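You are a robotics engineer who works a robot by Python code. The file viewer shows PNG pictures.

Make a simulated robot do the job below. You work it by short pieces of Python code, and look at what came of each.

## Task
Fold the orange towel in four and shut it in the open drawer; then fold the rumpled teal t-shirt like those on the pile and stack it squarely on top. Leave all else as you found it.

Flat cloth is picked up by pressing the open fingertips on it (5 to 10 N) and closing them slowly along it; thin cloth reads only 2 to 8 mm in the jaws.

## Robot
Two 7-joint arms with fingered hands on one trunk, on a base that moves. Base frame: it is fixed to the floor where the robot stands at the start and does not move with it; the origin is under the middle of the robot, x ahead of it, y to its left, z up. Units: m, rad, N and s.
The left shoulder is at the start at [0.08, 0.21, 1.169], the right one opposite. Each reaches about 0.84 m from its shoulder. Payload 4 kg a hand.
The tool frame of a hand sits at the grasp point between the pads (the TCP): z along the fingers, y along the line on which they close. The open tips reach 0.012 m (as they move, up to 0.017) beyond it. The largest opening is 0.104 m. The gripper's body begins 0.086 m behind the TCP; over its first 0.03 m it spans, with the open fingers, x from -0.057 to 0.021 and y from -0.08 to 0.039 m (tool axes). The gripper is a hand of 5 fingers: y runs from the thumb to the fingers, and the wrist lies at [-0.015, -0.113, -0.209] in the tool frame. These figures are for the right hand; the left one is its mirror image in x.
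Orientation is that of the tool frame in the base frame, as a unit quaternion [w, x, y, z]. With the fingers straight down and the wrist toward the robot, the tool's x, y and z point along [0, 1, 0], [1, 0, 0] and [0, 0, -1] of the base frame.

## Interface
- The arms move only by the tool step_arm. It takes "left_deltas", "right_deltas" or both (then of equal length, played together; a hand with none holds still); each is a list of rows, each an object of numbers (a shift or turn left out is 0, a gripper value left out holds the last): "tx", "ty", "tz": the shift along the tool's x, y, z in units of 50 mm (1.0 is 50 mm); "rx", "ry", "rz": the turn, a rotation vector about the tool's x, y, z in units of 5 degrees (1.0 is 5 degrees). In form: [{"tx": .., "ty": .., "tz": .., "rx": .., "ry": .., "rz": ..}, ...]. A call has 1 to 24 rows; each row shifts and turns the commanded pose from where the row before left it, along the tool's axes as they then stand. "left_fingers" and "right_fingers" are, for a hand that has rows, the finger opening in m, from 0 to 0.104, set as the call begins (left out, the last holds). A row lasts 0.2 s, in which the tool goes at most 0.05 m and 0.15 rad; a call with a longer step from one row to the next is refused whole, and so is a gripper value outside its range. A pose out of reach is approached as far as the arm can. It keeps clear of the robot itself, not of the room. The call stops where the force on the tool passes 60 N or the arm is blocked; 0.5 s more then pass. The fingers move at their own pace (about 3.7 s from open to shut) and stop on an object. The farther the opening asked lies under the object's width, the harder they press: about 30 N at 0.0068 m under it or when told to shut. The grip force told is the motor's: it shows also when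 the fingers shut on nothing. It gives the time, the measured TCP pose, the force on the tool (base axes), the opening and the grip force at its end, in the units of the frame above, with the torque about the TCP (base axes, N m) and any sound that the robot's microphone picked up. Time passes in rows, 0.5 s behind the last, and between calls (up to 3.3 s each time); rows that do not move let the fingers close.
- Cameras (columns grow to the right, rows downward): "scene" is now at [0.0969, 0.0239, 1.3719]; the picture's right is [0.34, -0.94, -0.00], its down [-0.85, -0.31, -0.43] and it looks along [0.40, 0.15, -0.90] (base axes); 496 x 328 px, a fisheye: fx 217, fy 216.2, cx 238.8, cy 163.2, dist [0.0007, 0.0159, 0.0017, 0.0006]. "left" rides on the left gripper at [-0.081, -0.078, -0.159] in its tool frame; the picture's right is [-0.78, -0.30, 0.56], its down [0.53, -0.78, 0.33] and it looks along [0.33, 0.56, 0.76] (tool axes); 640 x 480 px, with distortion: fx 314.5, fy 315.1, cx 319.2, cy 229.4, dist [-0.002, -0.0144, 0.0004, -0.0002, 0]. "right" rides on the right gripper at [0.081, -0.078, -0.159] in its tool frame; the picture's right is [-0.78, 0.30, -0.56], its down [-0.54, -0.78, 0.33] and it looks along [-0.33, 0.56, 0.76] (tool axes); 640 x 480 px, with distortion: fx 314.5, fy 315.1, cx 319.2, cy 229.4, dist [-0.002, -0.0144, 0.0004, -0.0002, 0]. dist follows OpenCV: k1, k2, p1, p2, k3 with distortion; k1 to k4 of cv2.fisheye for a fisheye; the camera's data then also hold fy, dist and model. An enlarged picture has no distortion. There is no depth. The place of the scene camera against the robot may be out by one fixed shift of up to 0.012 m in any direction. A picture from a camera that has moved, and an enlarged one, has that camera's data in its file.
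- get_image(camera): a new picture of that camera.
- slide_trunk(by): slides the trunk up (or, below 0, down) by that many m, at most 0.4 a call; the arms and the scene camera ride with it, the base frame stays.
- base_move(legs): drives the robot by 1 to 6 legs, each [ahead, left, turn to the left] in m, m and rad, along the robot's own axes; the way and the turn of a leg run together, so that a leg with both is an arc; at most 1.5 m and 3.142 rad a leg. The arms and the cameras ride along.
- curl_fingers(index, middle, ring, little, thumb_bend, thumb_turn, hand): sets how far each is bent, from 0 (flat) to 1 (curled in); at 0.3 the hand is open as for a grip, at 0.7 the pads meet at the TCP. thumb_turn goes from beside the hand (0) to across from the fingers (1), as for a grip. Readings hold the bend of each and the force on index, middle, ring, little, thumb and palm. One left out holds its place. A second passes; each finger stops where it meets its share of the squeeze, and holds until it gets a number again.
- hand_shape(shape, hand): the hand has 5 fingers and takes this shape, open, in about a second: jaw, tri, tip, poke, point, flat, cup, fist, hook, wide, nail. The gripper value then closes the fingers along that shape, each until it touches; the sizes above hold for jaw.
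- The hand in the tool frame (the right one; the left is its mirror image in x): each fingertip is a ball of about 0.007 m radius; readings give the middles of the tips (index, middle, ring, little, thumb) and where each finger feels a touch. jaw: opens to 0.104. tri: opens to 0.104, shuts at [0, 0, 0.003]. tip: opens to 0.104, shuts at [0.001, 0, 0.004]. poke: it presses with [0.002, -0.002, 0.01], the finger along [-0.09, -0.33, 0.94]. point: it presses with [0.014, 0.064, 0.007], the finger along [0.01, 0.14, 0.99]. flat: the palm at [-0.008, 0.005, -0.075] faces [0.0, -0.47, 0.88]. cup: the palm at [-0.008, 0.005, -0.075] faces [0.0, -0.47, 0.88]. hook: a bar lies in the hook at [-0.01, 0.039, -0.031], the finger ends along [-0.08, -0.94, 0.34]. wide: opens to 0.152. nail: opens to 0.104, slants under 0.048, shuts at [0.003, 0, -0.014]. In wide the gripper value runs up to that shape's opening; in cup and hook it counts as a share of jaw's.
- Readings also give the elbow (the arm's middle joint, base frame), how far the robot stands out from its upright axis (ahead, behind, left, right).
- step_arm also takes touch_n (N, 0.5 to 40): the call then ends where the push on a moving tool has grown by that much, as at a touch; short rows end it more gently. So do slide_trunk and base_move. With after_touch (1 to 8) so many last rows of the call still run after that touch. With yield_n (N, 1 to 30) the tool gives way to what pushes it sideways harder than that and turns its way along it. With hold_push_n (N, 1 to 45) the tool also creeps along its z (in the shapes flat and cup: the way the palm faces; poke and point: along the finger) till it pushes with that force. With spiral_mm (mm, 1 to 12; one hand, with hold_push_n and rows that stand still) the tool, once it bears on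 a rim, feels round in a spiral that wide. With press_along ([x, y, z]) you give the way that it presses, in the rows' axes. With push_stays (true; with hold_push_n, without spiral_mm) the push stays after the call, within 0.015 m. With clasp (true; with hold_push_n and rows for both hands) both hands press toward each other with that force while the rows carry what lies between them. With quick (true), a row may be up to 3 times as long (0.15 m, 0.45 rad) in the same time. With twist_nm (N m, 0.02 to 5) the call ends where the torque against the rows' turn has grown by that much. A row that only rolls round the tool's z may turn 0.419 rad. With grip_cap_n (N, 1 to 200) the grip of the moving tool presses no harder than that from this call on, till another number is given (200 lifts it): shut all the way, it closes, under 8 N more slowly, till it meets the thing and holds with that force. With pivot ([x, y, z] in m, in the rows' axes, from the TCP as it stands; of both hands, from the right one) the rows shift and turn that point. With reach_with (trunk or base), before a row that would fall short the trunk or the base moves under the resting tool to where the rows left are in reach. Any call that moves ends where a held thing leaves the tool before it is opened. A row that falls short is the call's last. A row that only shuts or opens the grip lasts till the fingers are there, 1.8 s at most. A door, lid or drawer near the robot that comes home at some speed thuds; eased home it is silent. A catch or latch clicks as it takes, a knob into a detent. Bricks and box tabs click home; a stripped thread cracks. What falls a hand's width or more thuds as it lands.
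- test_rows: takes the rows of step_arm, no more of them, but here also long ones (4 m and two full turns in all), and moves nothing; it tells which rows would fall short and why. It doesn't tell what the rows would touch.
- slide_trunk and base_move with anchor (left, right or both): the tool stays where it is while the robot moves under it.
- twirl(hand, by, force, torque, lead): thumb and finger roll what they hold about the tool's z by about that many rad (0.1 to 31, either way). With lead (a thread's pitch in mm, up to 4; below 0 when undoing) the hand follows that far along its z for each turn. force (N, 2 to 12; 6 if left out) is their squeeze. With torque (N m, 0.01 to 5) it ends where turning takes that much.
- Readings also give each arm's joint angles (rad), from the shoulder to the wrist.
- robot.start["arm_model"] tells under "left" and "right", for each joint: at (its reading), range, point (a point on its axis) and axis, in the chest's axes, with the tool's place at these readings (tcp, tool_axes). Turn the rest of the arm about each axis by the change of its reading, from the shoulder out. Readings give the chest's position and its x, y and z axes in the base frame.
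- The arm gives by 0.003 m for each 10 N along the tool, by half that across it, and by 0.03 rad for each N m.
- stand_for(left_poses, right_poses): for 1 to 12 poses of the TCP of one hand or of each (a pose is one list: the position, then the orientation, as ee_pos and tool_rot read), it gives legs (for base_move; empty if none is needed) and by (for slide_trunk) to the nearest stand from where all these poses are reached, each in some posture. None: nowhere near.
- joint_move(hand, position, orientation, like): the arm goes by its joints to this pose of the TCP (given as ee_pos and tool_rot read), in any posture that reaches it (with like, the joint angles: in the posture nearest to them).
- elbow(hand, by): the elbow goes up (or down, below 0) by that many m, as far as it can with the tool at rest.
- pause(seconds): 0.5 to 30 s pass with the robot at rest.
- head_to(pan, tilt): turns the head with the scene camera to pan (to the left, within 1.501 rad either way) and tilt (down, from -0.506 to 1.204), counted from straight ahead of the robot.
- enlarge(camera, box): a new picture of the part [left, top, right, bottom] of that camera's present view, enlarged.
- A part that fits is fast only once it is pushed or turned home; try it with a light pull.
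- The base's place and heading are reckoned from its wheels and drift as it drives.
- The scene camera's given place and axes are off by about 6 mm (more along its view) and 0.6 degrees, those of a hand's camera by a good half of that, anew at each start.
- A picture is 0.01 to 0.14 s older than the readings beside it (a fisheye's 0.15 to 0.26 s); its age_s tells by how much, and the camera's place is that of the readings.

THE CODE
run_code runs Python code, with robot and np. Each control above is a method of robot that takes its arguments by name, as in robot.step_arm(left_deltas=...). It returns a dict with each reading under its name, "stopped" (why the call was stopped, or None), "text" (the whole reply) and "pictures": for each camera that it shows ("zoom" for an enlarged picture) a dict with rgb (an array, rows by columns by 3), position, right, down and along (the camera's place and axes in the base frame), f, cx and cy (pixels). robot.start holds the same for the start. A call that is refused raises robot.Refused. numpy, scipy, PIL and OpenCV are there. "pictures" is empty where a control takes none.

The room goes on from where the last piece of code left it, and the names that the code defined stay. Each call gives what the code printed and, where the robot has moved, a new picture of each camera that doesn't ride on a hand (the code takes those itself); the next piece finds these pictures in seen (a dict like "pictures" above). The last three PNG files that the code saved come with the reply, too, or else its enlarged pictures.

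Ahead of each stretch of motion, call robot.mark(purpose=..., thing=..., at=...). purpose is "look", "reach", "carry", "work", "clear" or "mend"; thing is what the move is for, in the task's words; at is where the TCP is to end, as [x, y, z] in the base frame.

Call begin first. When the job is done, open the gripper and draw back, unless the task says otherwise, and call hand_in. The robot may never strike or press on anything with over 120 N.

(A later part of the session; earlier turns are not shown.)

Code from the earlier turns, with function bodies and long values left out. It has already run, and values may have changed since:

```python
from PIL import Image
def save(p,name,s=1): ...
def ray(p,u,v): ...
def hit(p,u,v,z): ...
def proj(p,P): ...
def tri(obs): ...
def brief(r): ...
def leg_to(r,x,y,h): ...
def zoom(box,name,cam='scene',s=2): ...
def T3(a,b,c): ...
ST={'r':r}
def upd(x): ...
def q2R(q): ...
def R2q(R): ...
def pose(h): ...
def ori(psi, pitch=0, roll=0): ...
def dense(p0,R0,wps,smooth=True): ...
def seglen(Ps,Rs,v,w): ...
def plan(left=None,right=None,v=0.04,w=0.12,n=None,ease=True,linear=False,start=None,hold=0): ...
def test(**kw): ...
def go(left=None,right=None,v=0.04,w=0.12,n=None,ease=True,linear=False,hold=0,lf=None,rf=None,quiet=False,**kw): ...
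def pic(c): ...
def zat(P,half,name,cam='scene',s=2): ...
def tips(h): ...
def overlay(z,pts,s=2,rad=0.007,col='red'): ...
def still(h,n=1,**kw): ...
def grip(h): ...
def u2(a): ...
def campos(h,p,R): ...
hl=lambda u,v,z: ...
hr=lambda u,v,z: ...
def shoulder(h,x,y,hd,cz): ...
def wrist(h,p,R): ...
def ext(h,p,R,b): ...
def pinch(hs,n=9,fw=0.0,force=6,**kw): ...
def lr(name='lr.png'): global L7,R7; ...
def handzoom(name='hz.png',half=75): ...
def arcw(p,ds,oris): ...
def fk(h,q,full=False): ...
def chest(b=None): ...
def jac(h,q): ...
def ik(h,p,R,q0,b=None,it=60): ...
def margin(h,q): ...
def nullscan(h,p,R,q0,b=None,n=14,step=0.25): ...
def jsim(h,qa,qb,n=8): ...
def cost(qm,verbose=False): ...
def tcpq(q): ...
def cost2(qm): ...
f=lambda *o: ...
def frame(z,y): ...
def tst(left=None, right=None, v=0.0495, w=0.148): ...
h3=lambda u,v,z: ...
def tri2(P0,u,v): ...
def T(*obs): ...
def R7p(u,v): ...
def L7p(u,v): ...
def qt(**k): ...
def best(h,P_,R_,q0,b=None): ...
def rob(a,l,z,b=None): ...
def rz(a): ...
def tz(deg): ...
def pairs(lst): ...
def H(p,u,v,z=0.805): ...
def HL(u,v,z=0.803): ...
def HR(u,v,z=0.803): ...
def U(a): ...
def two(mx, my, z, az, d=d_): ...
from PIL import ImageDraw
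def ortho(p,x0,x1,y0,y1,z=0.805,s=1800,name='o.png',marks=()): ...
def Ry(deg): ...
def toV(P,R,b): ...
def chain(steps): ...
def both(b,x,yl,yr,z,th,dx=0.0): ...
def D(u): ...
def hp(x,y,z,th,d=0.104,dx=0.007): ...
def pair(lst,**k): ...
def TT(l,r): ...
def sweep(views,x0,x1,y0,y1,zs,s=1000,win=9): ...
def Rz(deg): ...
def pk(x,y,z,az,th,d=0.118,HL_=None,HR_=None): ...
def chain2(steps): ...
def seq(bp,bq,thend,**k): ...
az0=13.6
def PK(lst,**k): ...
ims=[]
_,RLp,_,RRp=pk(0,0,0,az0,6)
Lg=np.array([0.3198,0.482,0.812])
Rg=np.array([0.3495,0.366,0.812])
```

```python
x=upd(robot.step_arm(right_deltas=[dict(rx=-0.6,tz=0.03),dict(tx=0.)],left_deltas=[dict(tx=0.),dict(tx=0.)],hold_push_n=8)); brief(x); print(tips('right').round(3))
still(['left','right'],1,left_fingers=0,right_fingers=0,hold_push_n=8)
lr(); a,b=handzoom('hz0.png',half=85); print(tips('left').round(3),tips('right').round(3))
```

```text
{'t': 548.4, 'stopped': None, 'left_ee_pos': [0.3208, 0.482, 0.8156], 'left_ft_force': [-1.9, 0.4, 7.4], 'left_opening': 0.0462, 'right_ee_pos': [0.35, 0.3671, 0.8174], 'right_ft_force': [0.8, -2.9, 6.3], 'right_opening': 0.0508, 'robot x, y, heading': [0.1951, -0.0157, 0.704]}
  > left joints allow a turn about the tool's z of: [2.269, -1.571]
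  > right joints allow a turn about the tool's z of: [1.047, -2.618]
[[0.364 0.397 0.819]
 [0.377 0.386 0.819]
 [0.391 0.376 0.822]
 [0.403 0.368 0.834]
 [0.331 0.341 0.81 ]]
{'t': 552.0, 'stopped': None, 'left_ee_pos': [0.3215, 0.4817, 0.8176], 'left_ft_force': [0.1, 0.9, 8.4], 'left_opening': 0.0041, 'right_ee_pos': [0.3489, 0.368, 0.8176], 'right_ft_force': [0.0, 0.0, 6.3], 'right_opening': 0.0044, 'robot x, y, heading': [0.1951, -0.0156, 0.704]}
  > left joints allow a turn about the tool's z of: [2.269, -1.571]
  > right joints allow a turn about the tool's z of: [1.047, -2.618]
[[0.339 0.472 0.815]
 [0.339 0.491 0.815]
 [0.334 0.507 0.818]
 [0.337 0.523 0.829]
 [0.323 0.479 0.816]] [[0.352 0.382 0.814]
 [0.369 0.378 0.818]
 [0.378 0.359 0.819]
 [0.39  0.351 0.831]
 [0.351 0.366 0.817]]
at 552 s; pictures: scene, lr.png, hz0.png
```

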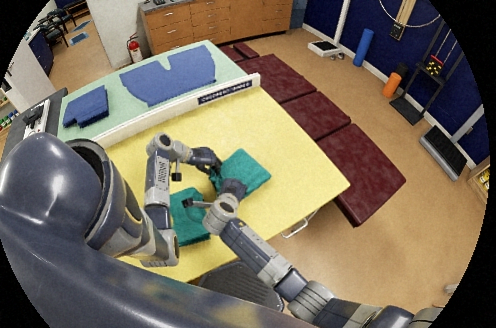

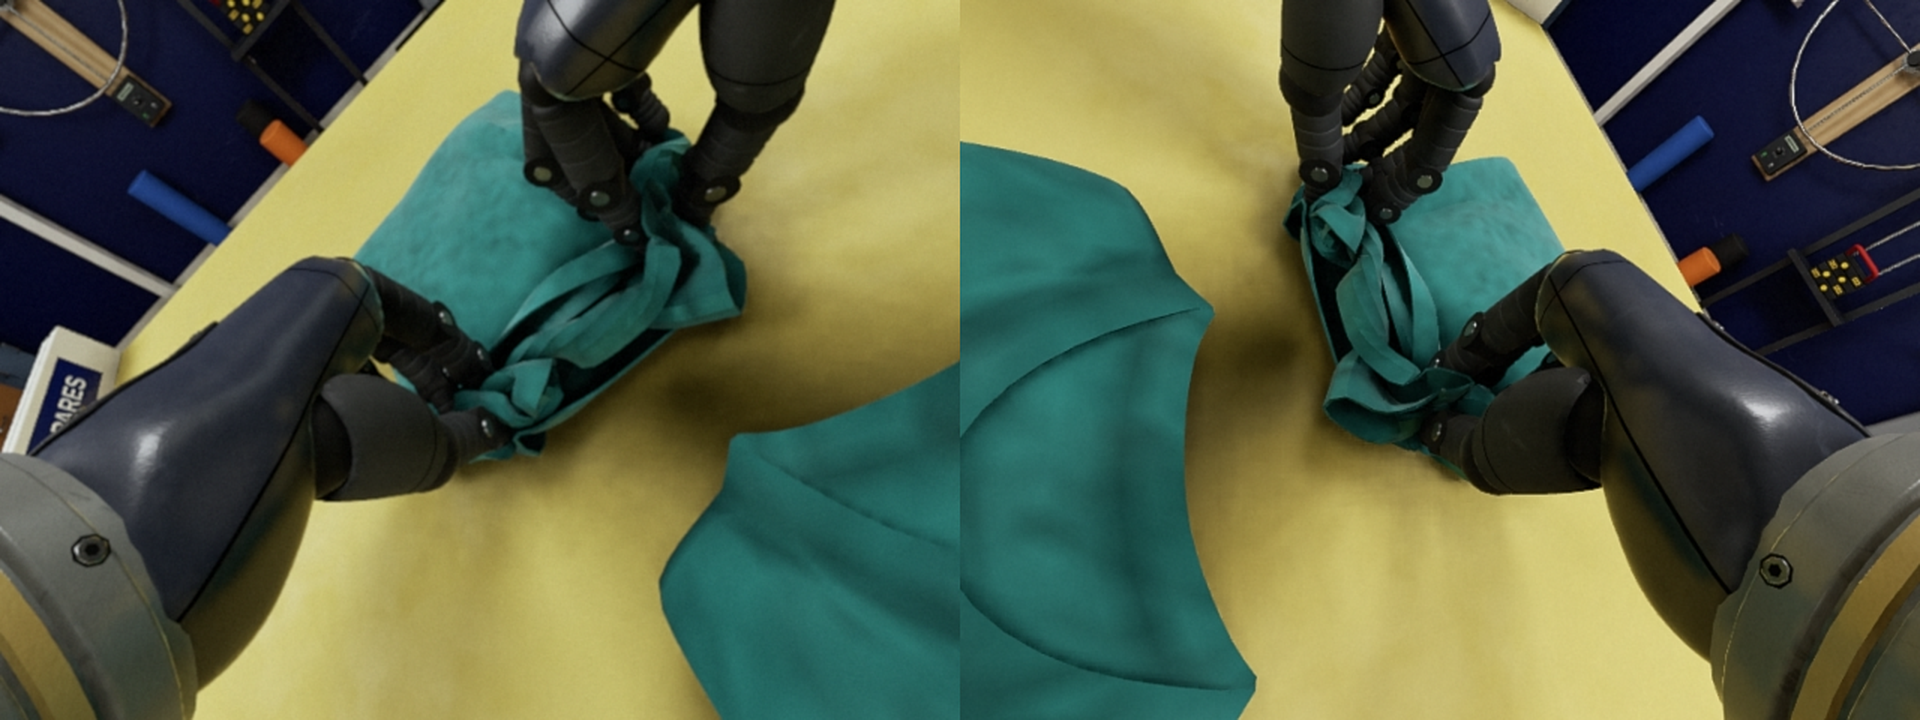

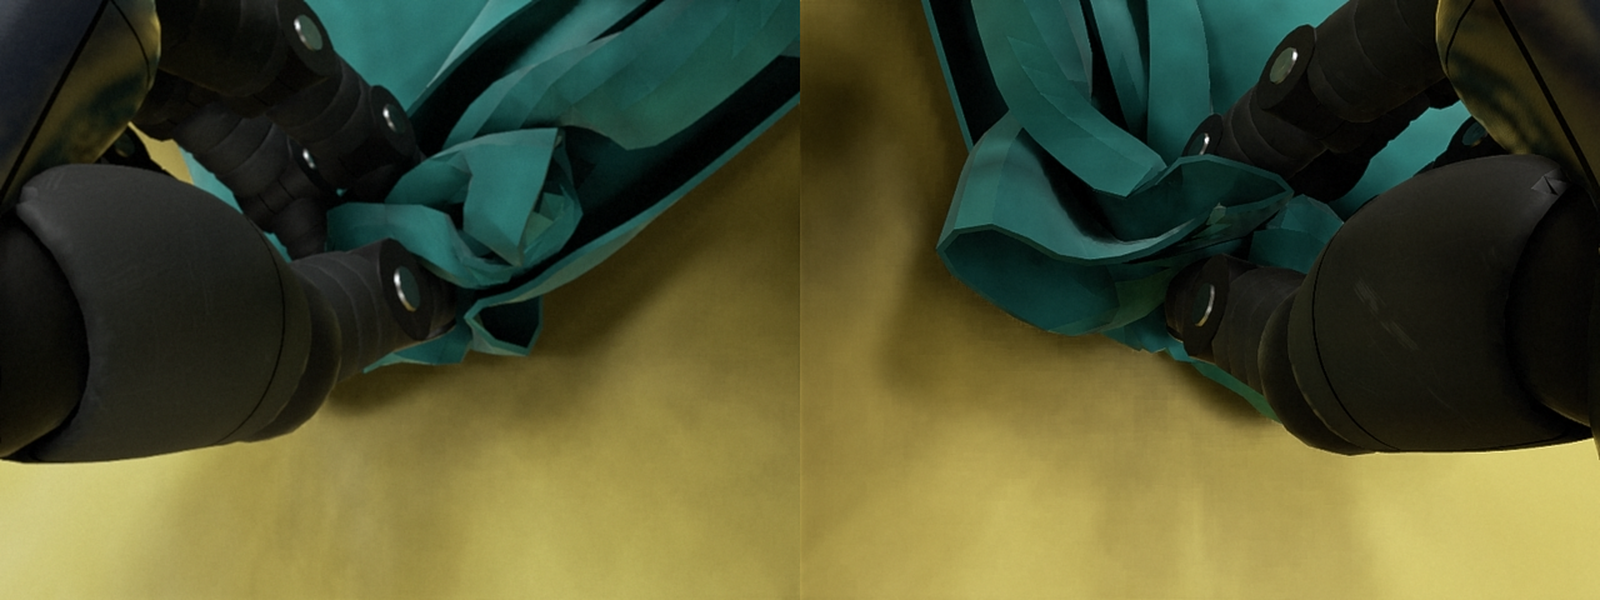

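```python
pl,Rl=pose('left');pr,Rr=pose('right')
m0=(pl+pr)/2; M0=Rz(az0)@Ry(6)
offL=Rz(-az0)@(pl-m0); offR=Rz(-az0)@(pr-m0); GL=M0.T@Rl; GR=M0.T@Rr
print(m0,offL,offR)
def gk(x,y,z,az,th,s=0.0):
    m=np.array([x,y,z]); M=Rz(az)@Ry(th); e=np.array([0,s/2,0])
    return m+Rz(az)@(offL+e),M@GL,m+Rz(az)@(offR-e),M@GR
def GK(lst):
    w=[gk(*a) for a in lst]; return dict(left=[(a[0],a[1]) for a in w],right=[(a[2],a[3]) for a in w])
robot.mark(purpose='carry',thing='folded teal t-shirt (turn over and stack on the pile)',at=[0.215,0.364,0.895])
go(**GK([(0.337,0.425,0.835,13.6,2),(0.343,0.426,0.868,13,-10,0.003)]),v=0.013,w=0.08,ease=False)
lr(); a,b=handzoom('hz0.png',half=110); Zs=zat([0.38,0.43,0.83],45,'z.png')
```

```text
[0.3352  0.42485 0.8176 ] [5.19634220e-05 5.84774298e-02 0.00000000e+00] [-5.19634220e-05 -5.84774298e-02  0.00000000e+00]
{'t': 553.6, 'stopped': None, 'left_ee_pos': [0.3283, 0.4844, 0.8646], 'left_ft_force': [-2.2, -1.7, 0.1], 'left_opening': 0.0039, 'right_ee_pos': [0.3578, 0.3663, 0.8646], 'right_ft_force': [-0.4, -0.1, -0.4], 'right_opening': 0.0041, 'robot x, y, heading': [0.1951, -0.0157, 0.704]}
  > left joints allow a turn about the tool's z of: [2.443, -2.443]
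  > right joints allow a turn about the tool's z of: [1.745, -2.618]
left err [-0.0013 -0.0001 -0.0034] roterr 0.6 rows 4
right err [ 0.0014 -0.0012 -0.0034] roterr 0.3 rows 4
at 554 s; pictures: scene, lr.png, hz0.png, z.png
```

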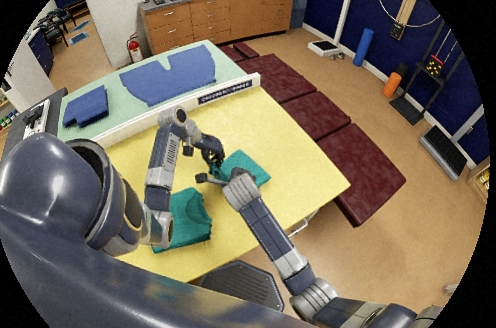

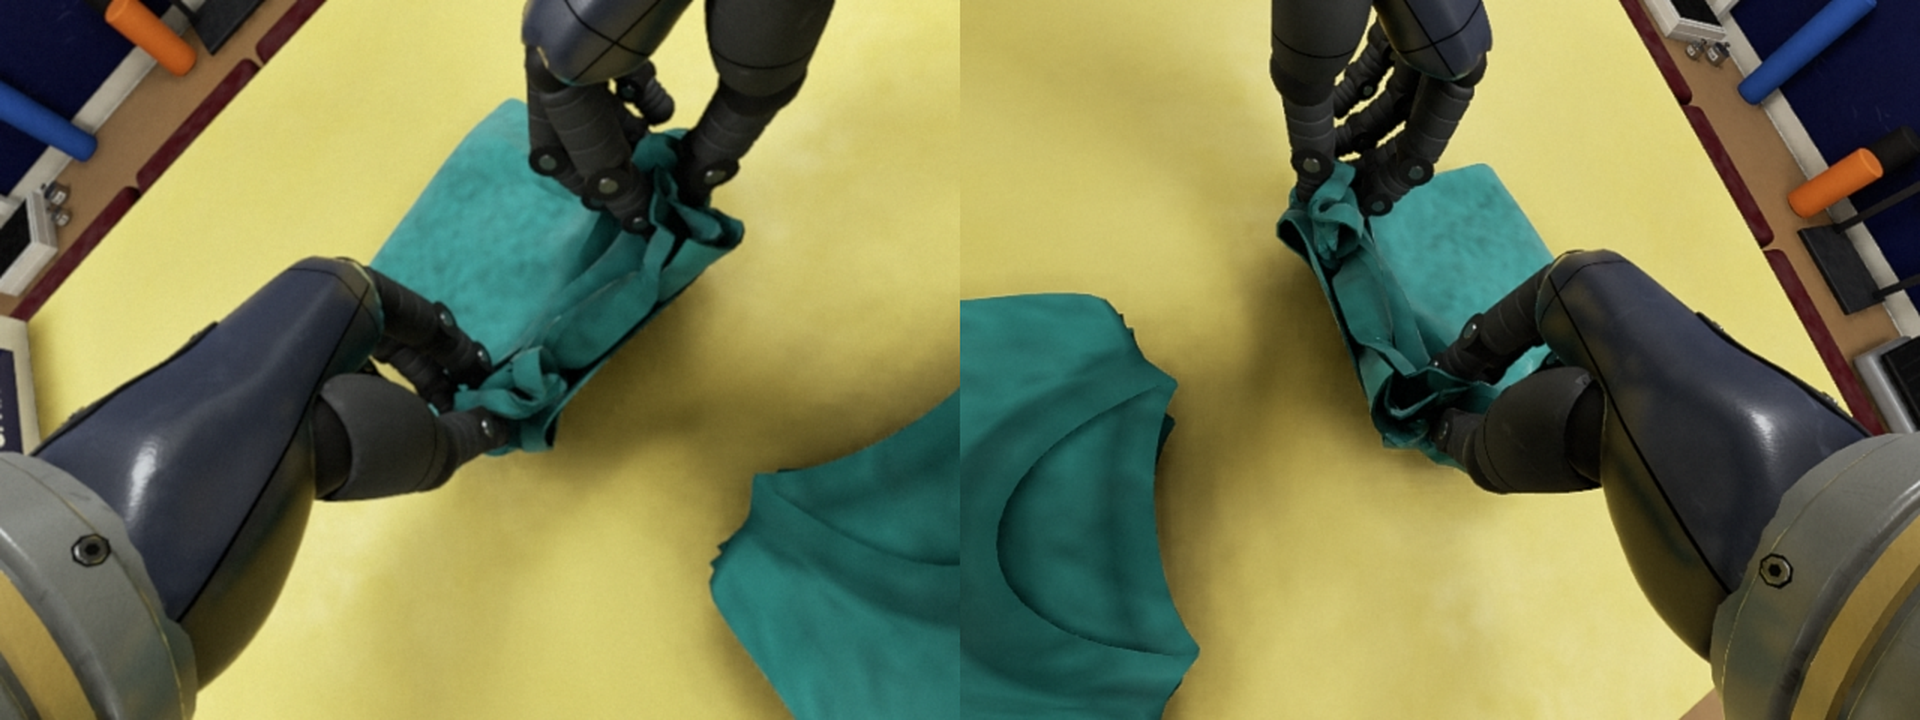

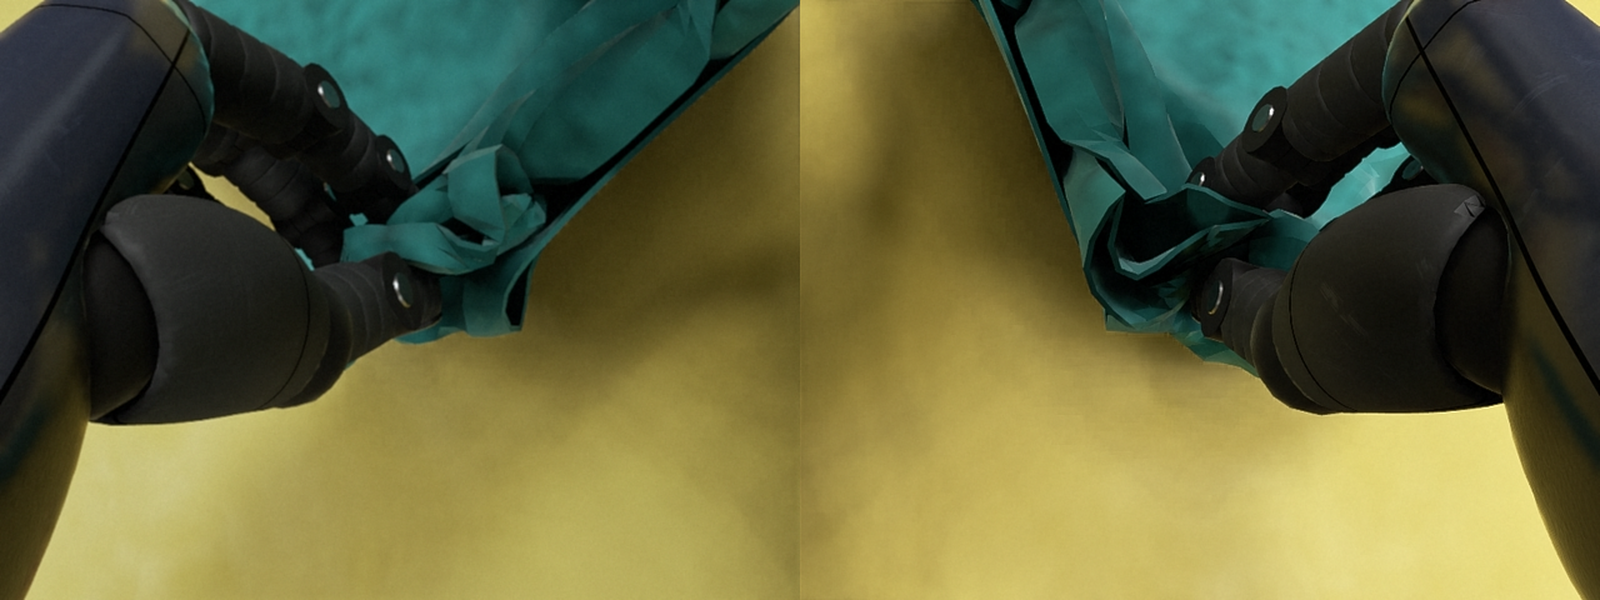

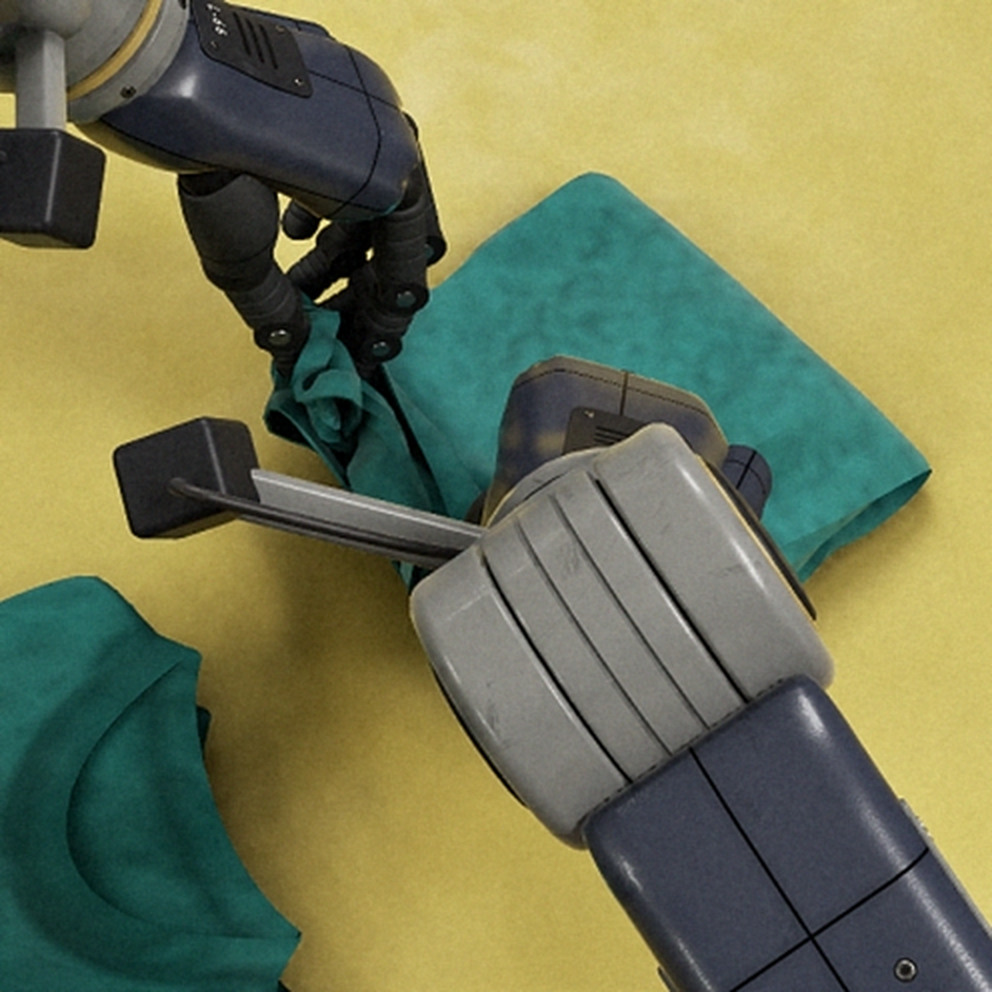

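```python
K=GK([(0.36,0.428,0.925,12,-22,0.005),(0.378,0.43,0.985,10,-35,0.006)])
t=test(**K,v=0.02,w=0.09,ease=False)
if 'every row is in reach' in t['text']:
    go(**K,v=0.02,w=0.09,ease=False)
    lr(); Zs=zat([0.38,0.43,0.90],60,'z.png')
    print(ST['r']['left_joint angles'],ST['r']['right_joint angles'],ST['r']['left_elbow'],ST['r']['right_elbow'])
```

```text
7 rows: every row is in reach
left fingertips at the last pose, as now bent (base frame): [[0.379, 0.479, 0.973], [0.379, 0.498, 0.97], [0.378, 0.515, 0.972], [0.387, 0.532, 0.977], [0.368, 0.488, 0.982]]
right fingertips at the last pose, as now bent (base frame): [[0.387, 0.382, 0.978], [0.404, 0.378, 0.971], [0.411, 0.359, 0.969], [0.427, 0.35, 0.972], [0.394, 0.368, 0.981]]
{'t': 556.0, 'stopped': None, 'left_ee_pos': [0.3671, 0.4913, 0.9844], 'left_ft_force': [-2.0, -2.1, 1.0], 'left_opening': 0.0037, 'right_ee_pos': [0.3882, 0.3703, 0.9844], 'right_ft_force': [0.2, 0.7, 0.7], 'right_opening': 0.0039, 'robot x, y, heading': [0.1951, -0.0157, 0.704]}
  > left joints allow a turn about the tool's z of: [1.047, -2.793]
  > right joints allow a turn about the tool's z of: [1.92, -2.443]
left err [-0.0003  0.0007 -0.0006] roterr 0.4 rows 7
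right err [-0.0004  0.0009 -0.0006] roterr 0.5 rows 7
[0.642, 0.857, -0.726, 1.265, 0.827, -2.016, -0.564] [-0.81, 0.581, 0.138, 1.475, 0.141, -1.63, 0.716] [0.158, 0.413, 1.093] [0.399, 0.026, 1.04]
at 557 s; pictures: scene, lr.png, z.png
```

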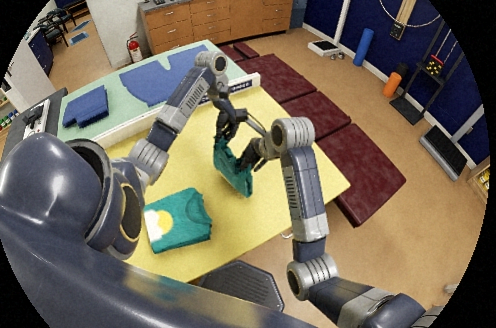

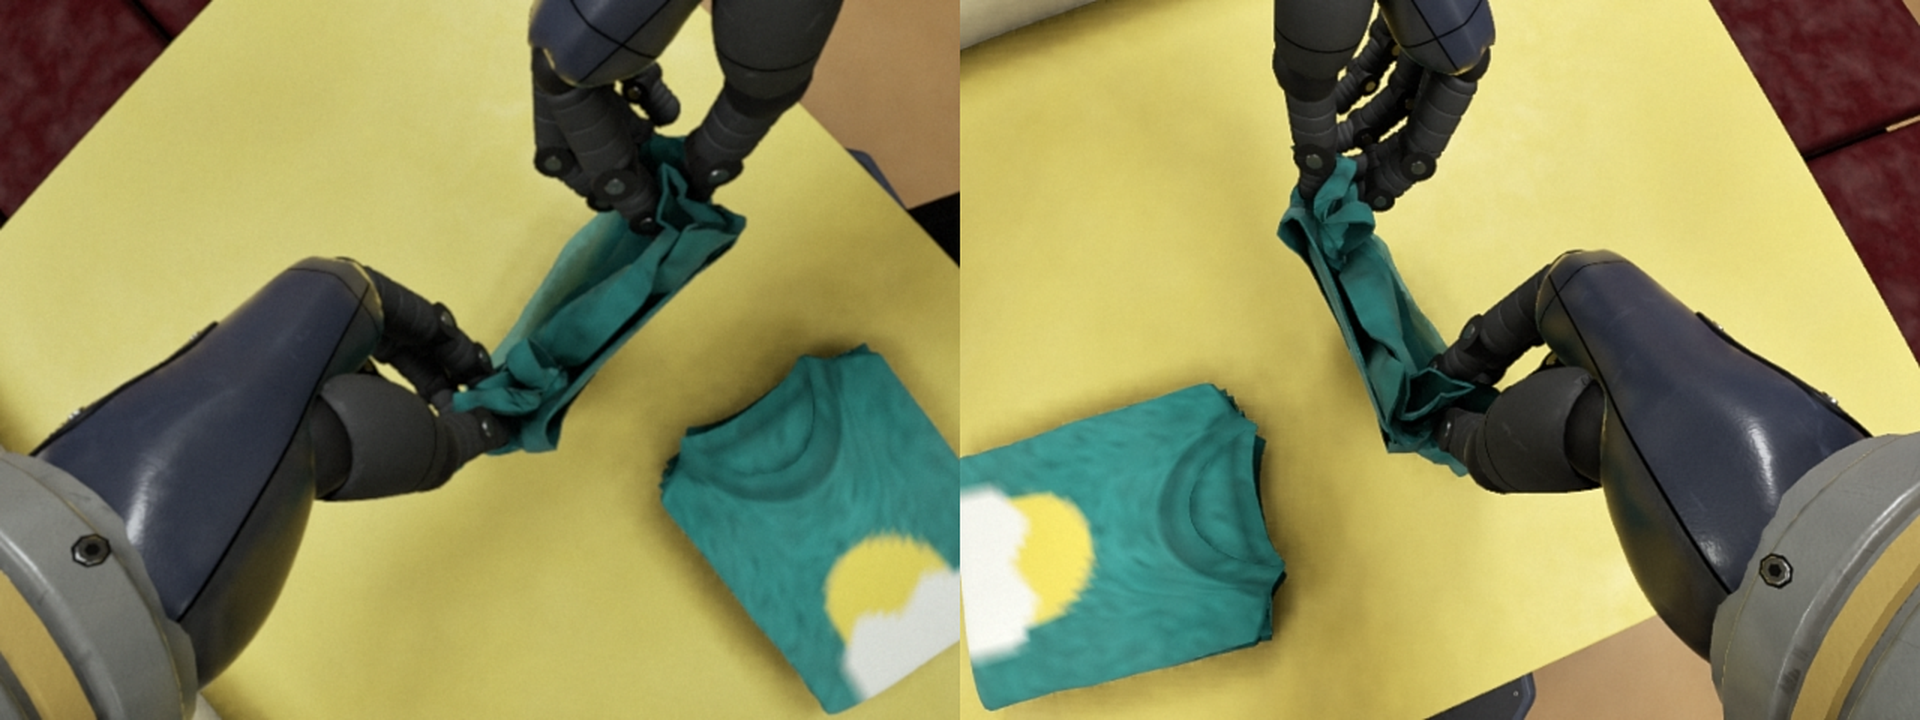

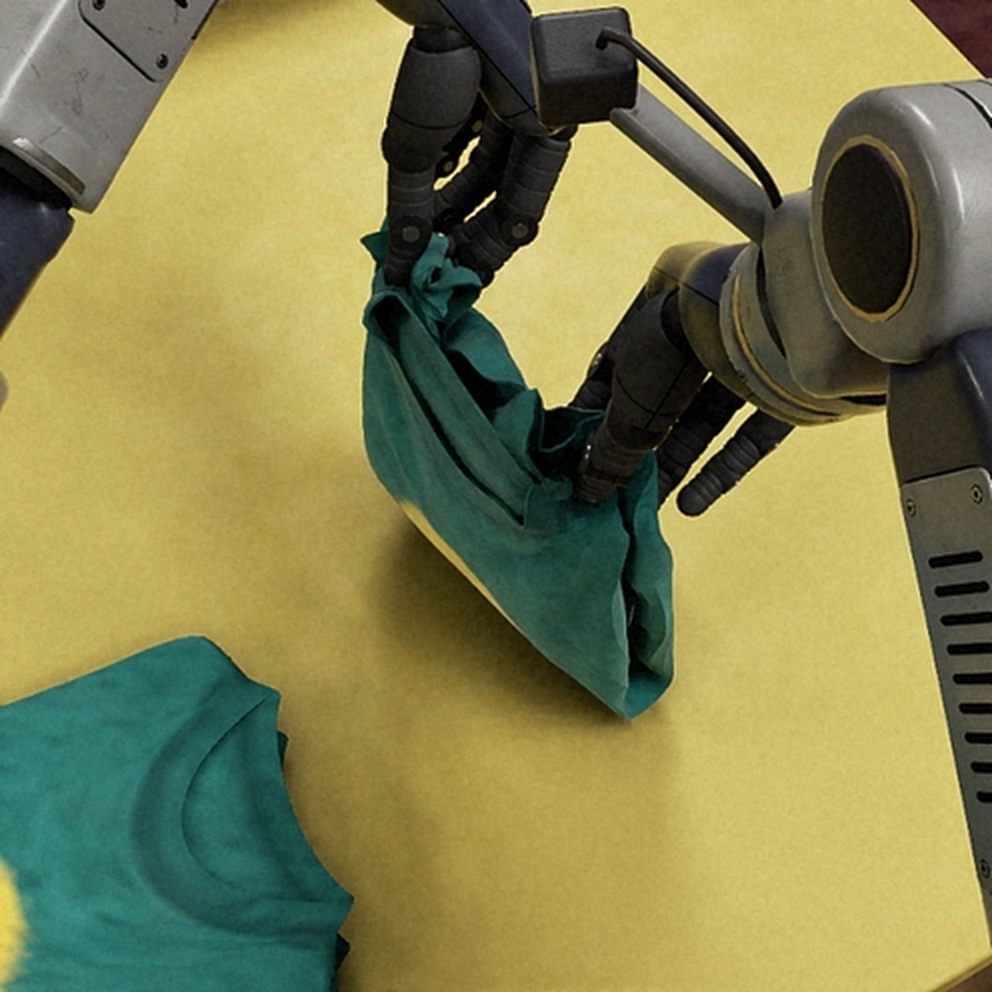

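```python
Q1=zat([0.15,0.365,0.84],130,'a1.png','left'); Q2=zat([0.15,0.365,0.84],130,'a2.png','right'); Q3=zat([0.15,0.365,0.84],48,'a3.png')
```

```text
at 557 s; pictures: a1.png, a2.png, a3.png
```

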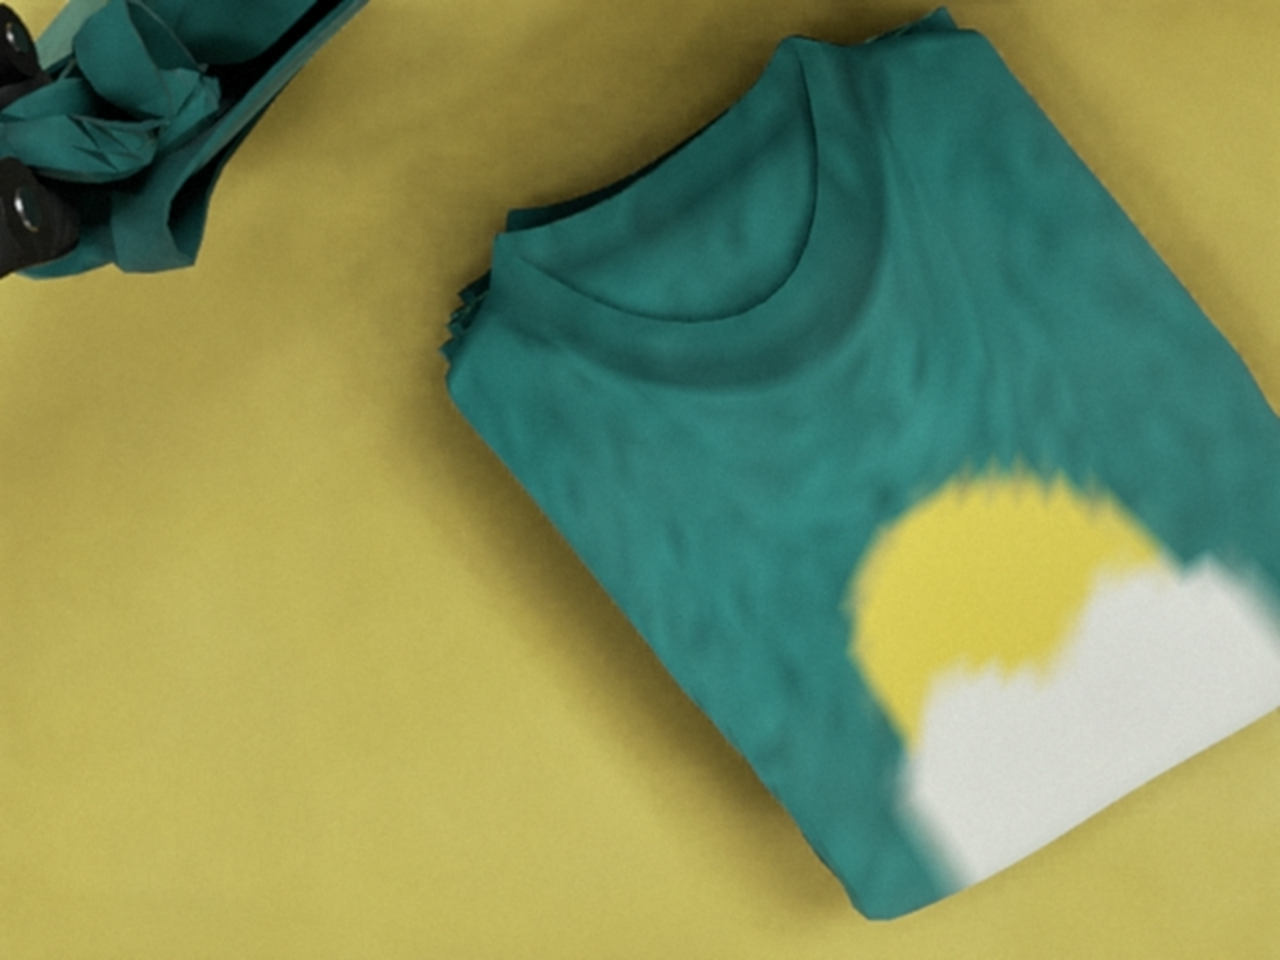

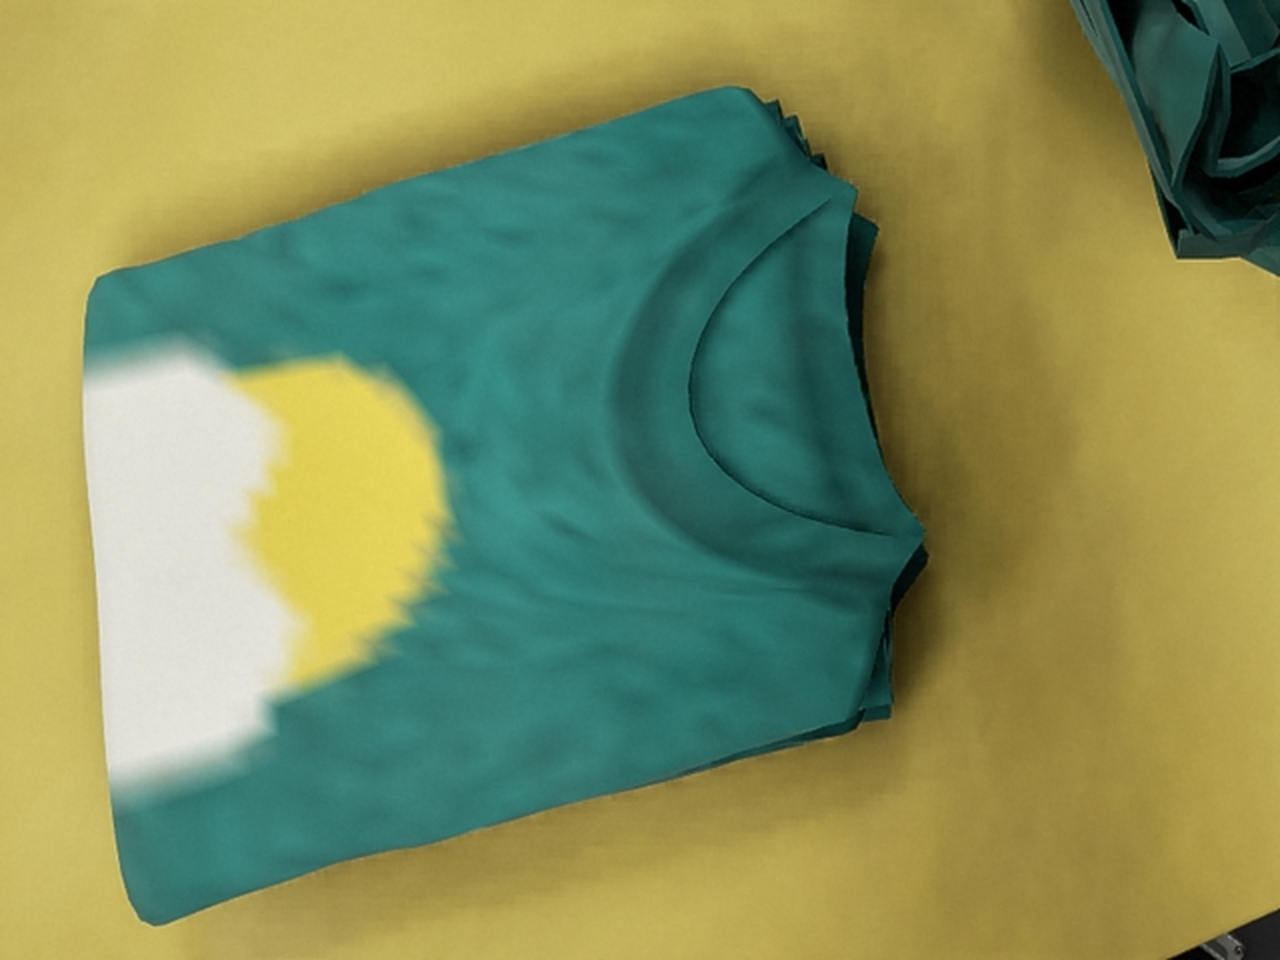

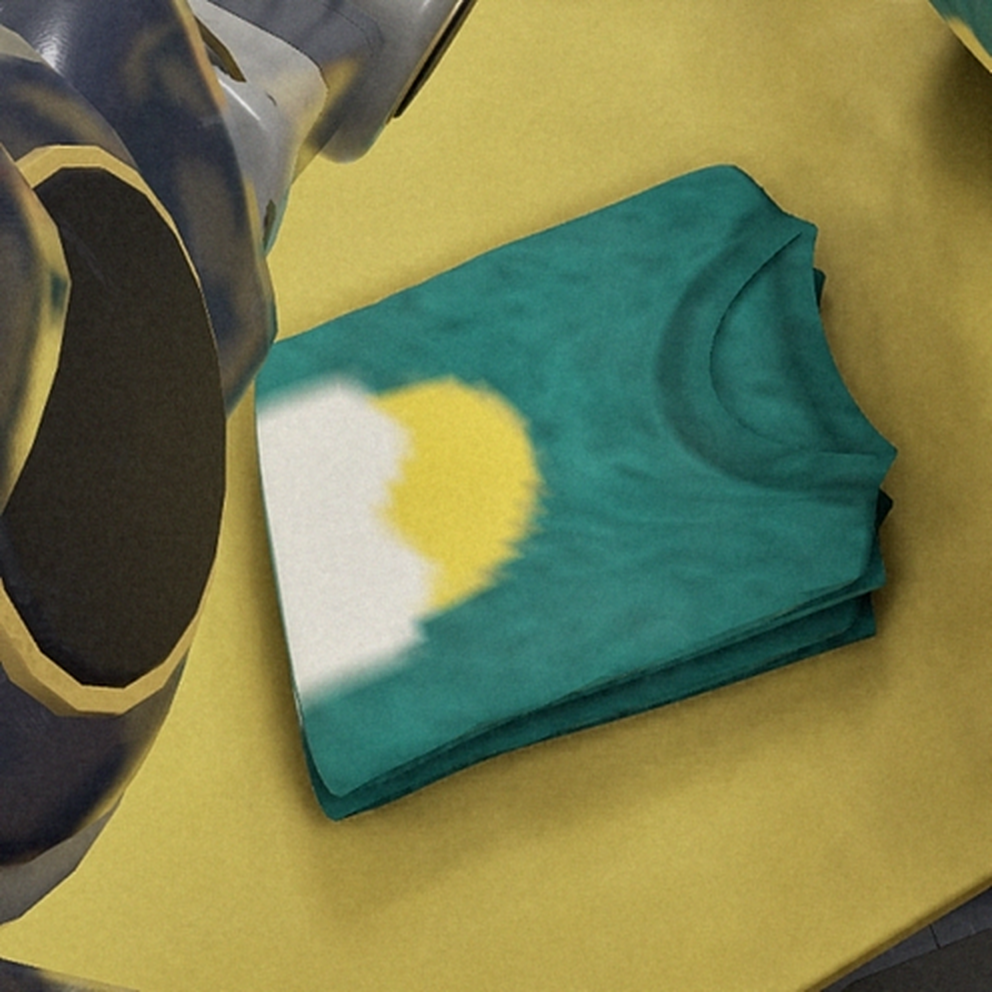

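```python
for nm,o in [('far tip',[(Q1,498,236),(Q2,856,188),(Q3,815,228)]),('near tip',[(Q1,790,38),(Q2,924,530),(Q3,896,452)]),('far-right',[(Q1,450,388),(Q2,738,88),(Q3,728,166)]),
             ('near-right',[(Q1,978,33),(Q2,856,718),(Q3,860,582)]),('far-left',[(Q1,875,918),(Q2,98,280)]),('near-left',[(Q2,150,922),(Q3,335,795)]),
             ('print a',[(Q1,1182,578),(Q2,275,705),(Q3,420,622)]),('print b',[(Q1,915,750),(Q2,228,372),(Q3,372,392)]),('print c',[(Q1,1045,680),(Q2,232,528),(Q3,380,512)])]:
    print(nm,T(*o))
print('fold near corner of mine',H(Zs,632,717,0.805),H(Zs,672,685,0.815))
```

```text
far tip (array([0.2655, 0.4118, 0.8325]), [0.0017, 0.0031, 0.0024])
near tip (array([0.2629, 0.3133, 0.8326]), [0.0022, 0.0031, 0.0014])
far-right (array([0.2412, 0.4498, 0.8381]), [0.0016, 0.0028, 0.0018])
near-right (array([0.2344, 0.2732, 0.8335]), [0.0021, 0.0032, 0.0013])
far-left (array([0.0652, 0.4468, 0.8455]), [0.0025, 0.0025])
near-left (array([0.045 , 0.2803, 0.8274]), [0.0017, 0.0017])
print a (array([0.0856, 0.3236, 0.8343]), [0.0031, 0.0041, 0.0012])
print b (array([0.09  , 0.4118, 0.8402]), [0.0026, 0.0038, 0.0026])
print c (array([0.0802, 0.37  , 0.8325]), [0.0025, 0.0031, 0.0009])
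fold near corner of mine [0.407 0.35  0.805] [0.428 0.353 0.815]
at 557 s; pictures: none, as the robot has not moved
```

```python
x=upd(robot.slide_trunk(by=0.08)); brief(x); print(x['chest position'])
carry=[(0.27,0.405,1.068,5,-38,0.006),(0.15,0.374,1.068,0,-40,0.006),(0.055,0.364,1.06,-2,-40,0.006)]
lay=[(0.06,0.364,1.035,-2,-42,0.006),(0.12,0.364,0.995,-2,-55,0.006),(0.185,0.363,0.94,-2,-72,0.008),(0.222,0.362,0.885,-2,-85,0.01)]
print(qt(**GK(carry+lay+[(0.27,0.362,0.90,-2,-85,0.02)])))
K=GK(carry[:2]); t=test(**K,v=0.028)
if 'every row is in reach' in t['text']:
    go(**K,v=0.028)
    lr()
    print(ST['r']['left_joint angles'],ST['r']['right_joint angles'],ST['r']['left_elbow'],ST['r']['right_elbow'])
```

```text
{'t': 559.0, 'stopped': None, 'left_ee_pos': [0.3673, 0.4915, 1.0637], 'left_ft_force': [-2.6, -3.3, 1.6], 'left_opening': 0.0037, 'right_ee_pos': [0.389, 0.3706, 1.0638], 'right_ft_force': [-0.1, 2.2, 0.2], 'right_opening': 0.0039, 'robot x, y, heading': [0.1951, -0.0157, 0.704]}
[0.1974, -0.0098, 1.3802]
(True, 'every row is in reach\n')
11 rows: every row is in reach
left fingertips at the last pose, as now bent (base frame): [[0.158, 0.421, 1.056], [0.162, 0.44, 1.054], [0.163, 0.457, 1.055], [0.176, 0.472, 1.059], [0.149, 0.433, 1.067]]
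right fingertips at the last pose, as now bent (base frame): [[0.15, 0.324, 1.063], [0.165, 0.318, 1.054], [0.168, 0.298, 1.051], [0.183, 0.286, 1.054], [0.154, 0.309, 1.064]]
{'t': 561.9, 'stopped': None, 'left_ee_pos': [0.1503, 0.4358, 1.0686], 'left_ft_force': [-3.0, -3.3, 1.6], 'left_opening': 0.0037, 'right_ee_pos': [0.1494, 0.3129, 1.0686], 'right_ft_force': [-1.3, 0.0, 1.5], 'right_opening': 0.0039, 'robot x, y, heading': [0.1951, -0.0157, 0.704]}
  > left joints allow a turn about the tool's z of: [2.793, -1.396]
  > right joints allow a turn about the tool's z of: [0.873, -4.189]
left err [0.0002 0.0003 0.0006] roterr 0.1 rows 11
right err [-0.0005  0.0004  0.0006] roterr 0.6 rows 11
[1.578, 1.084, -1.564, 1.864, 1.309, -1.897, -0.632] [-1.337, 0.478, -0.023, 1.613, -0.089, -1.593, 1.534] [-0.066, 0.387, 1.24] [0.339, -0.015, 1.105]
at 563 s; pictures: scene, lr.png
```

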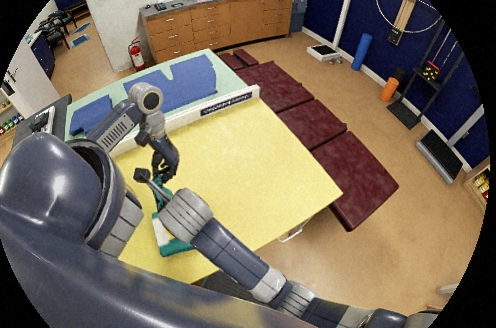

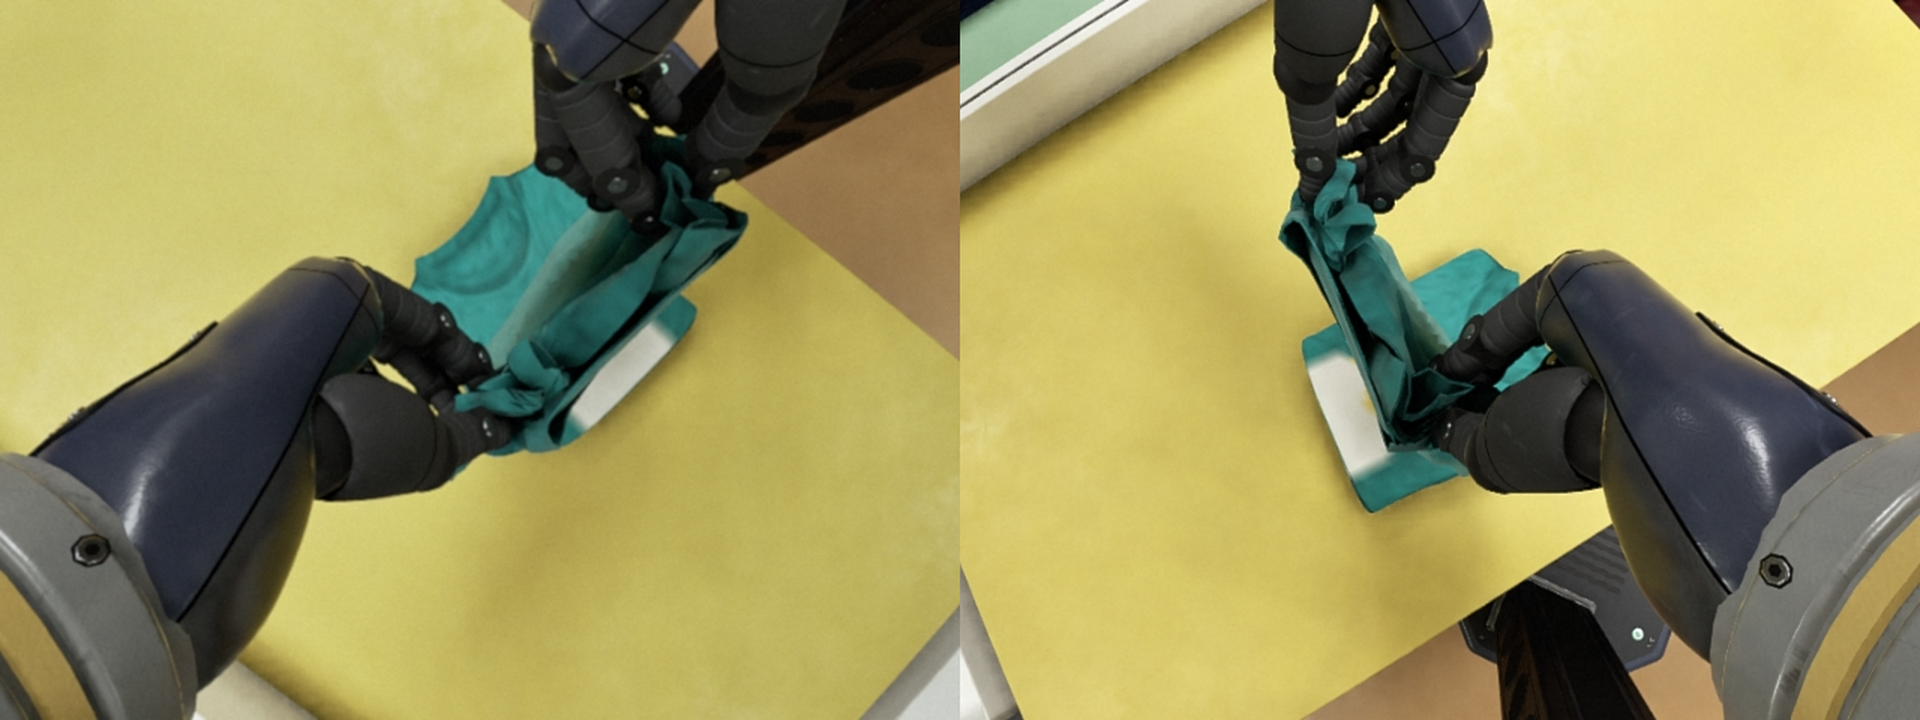

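```python
Zs=zat([0.14,0.36,0.90],55,'z.png')
U1=zat([0.14,0.375,0.95],110,'a1.png','left'); U2=zat([0.14,0.375,0.95],110,'a2.png','right')
print(U1['position'],U2['position'],Zs['position'])
```

```text
[0.1805 0.3971 1.2578] [0.1658 0.3093 1.2623] [0.2507 0.0821 1.5935]
at 563 s; pictures: z.png, a1.png, a2.png
```

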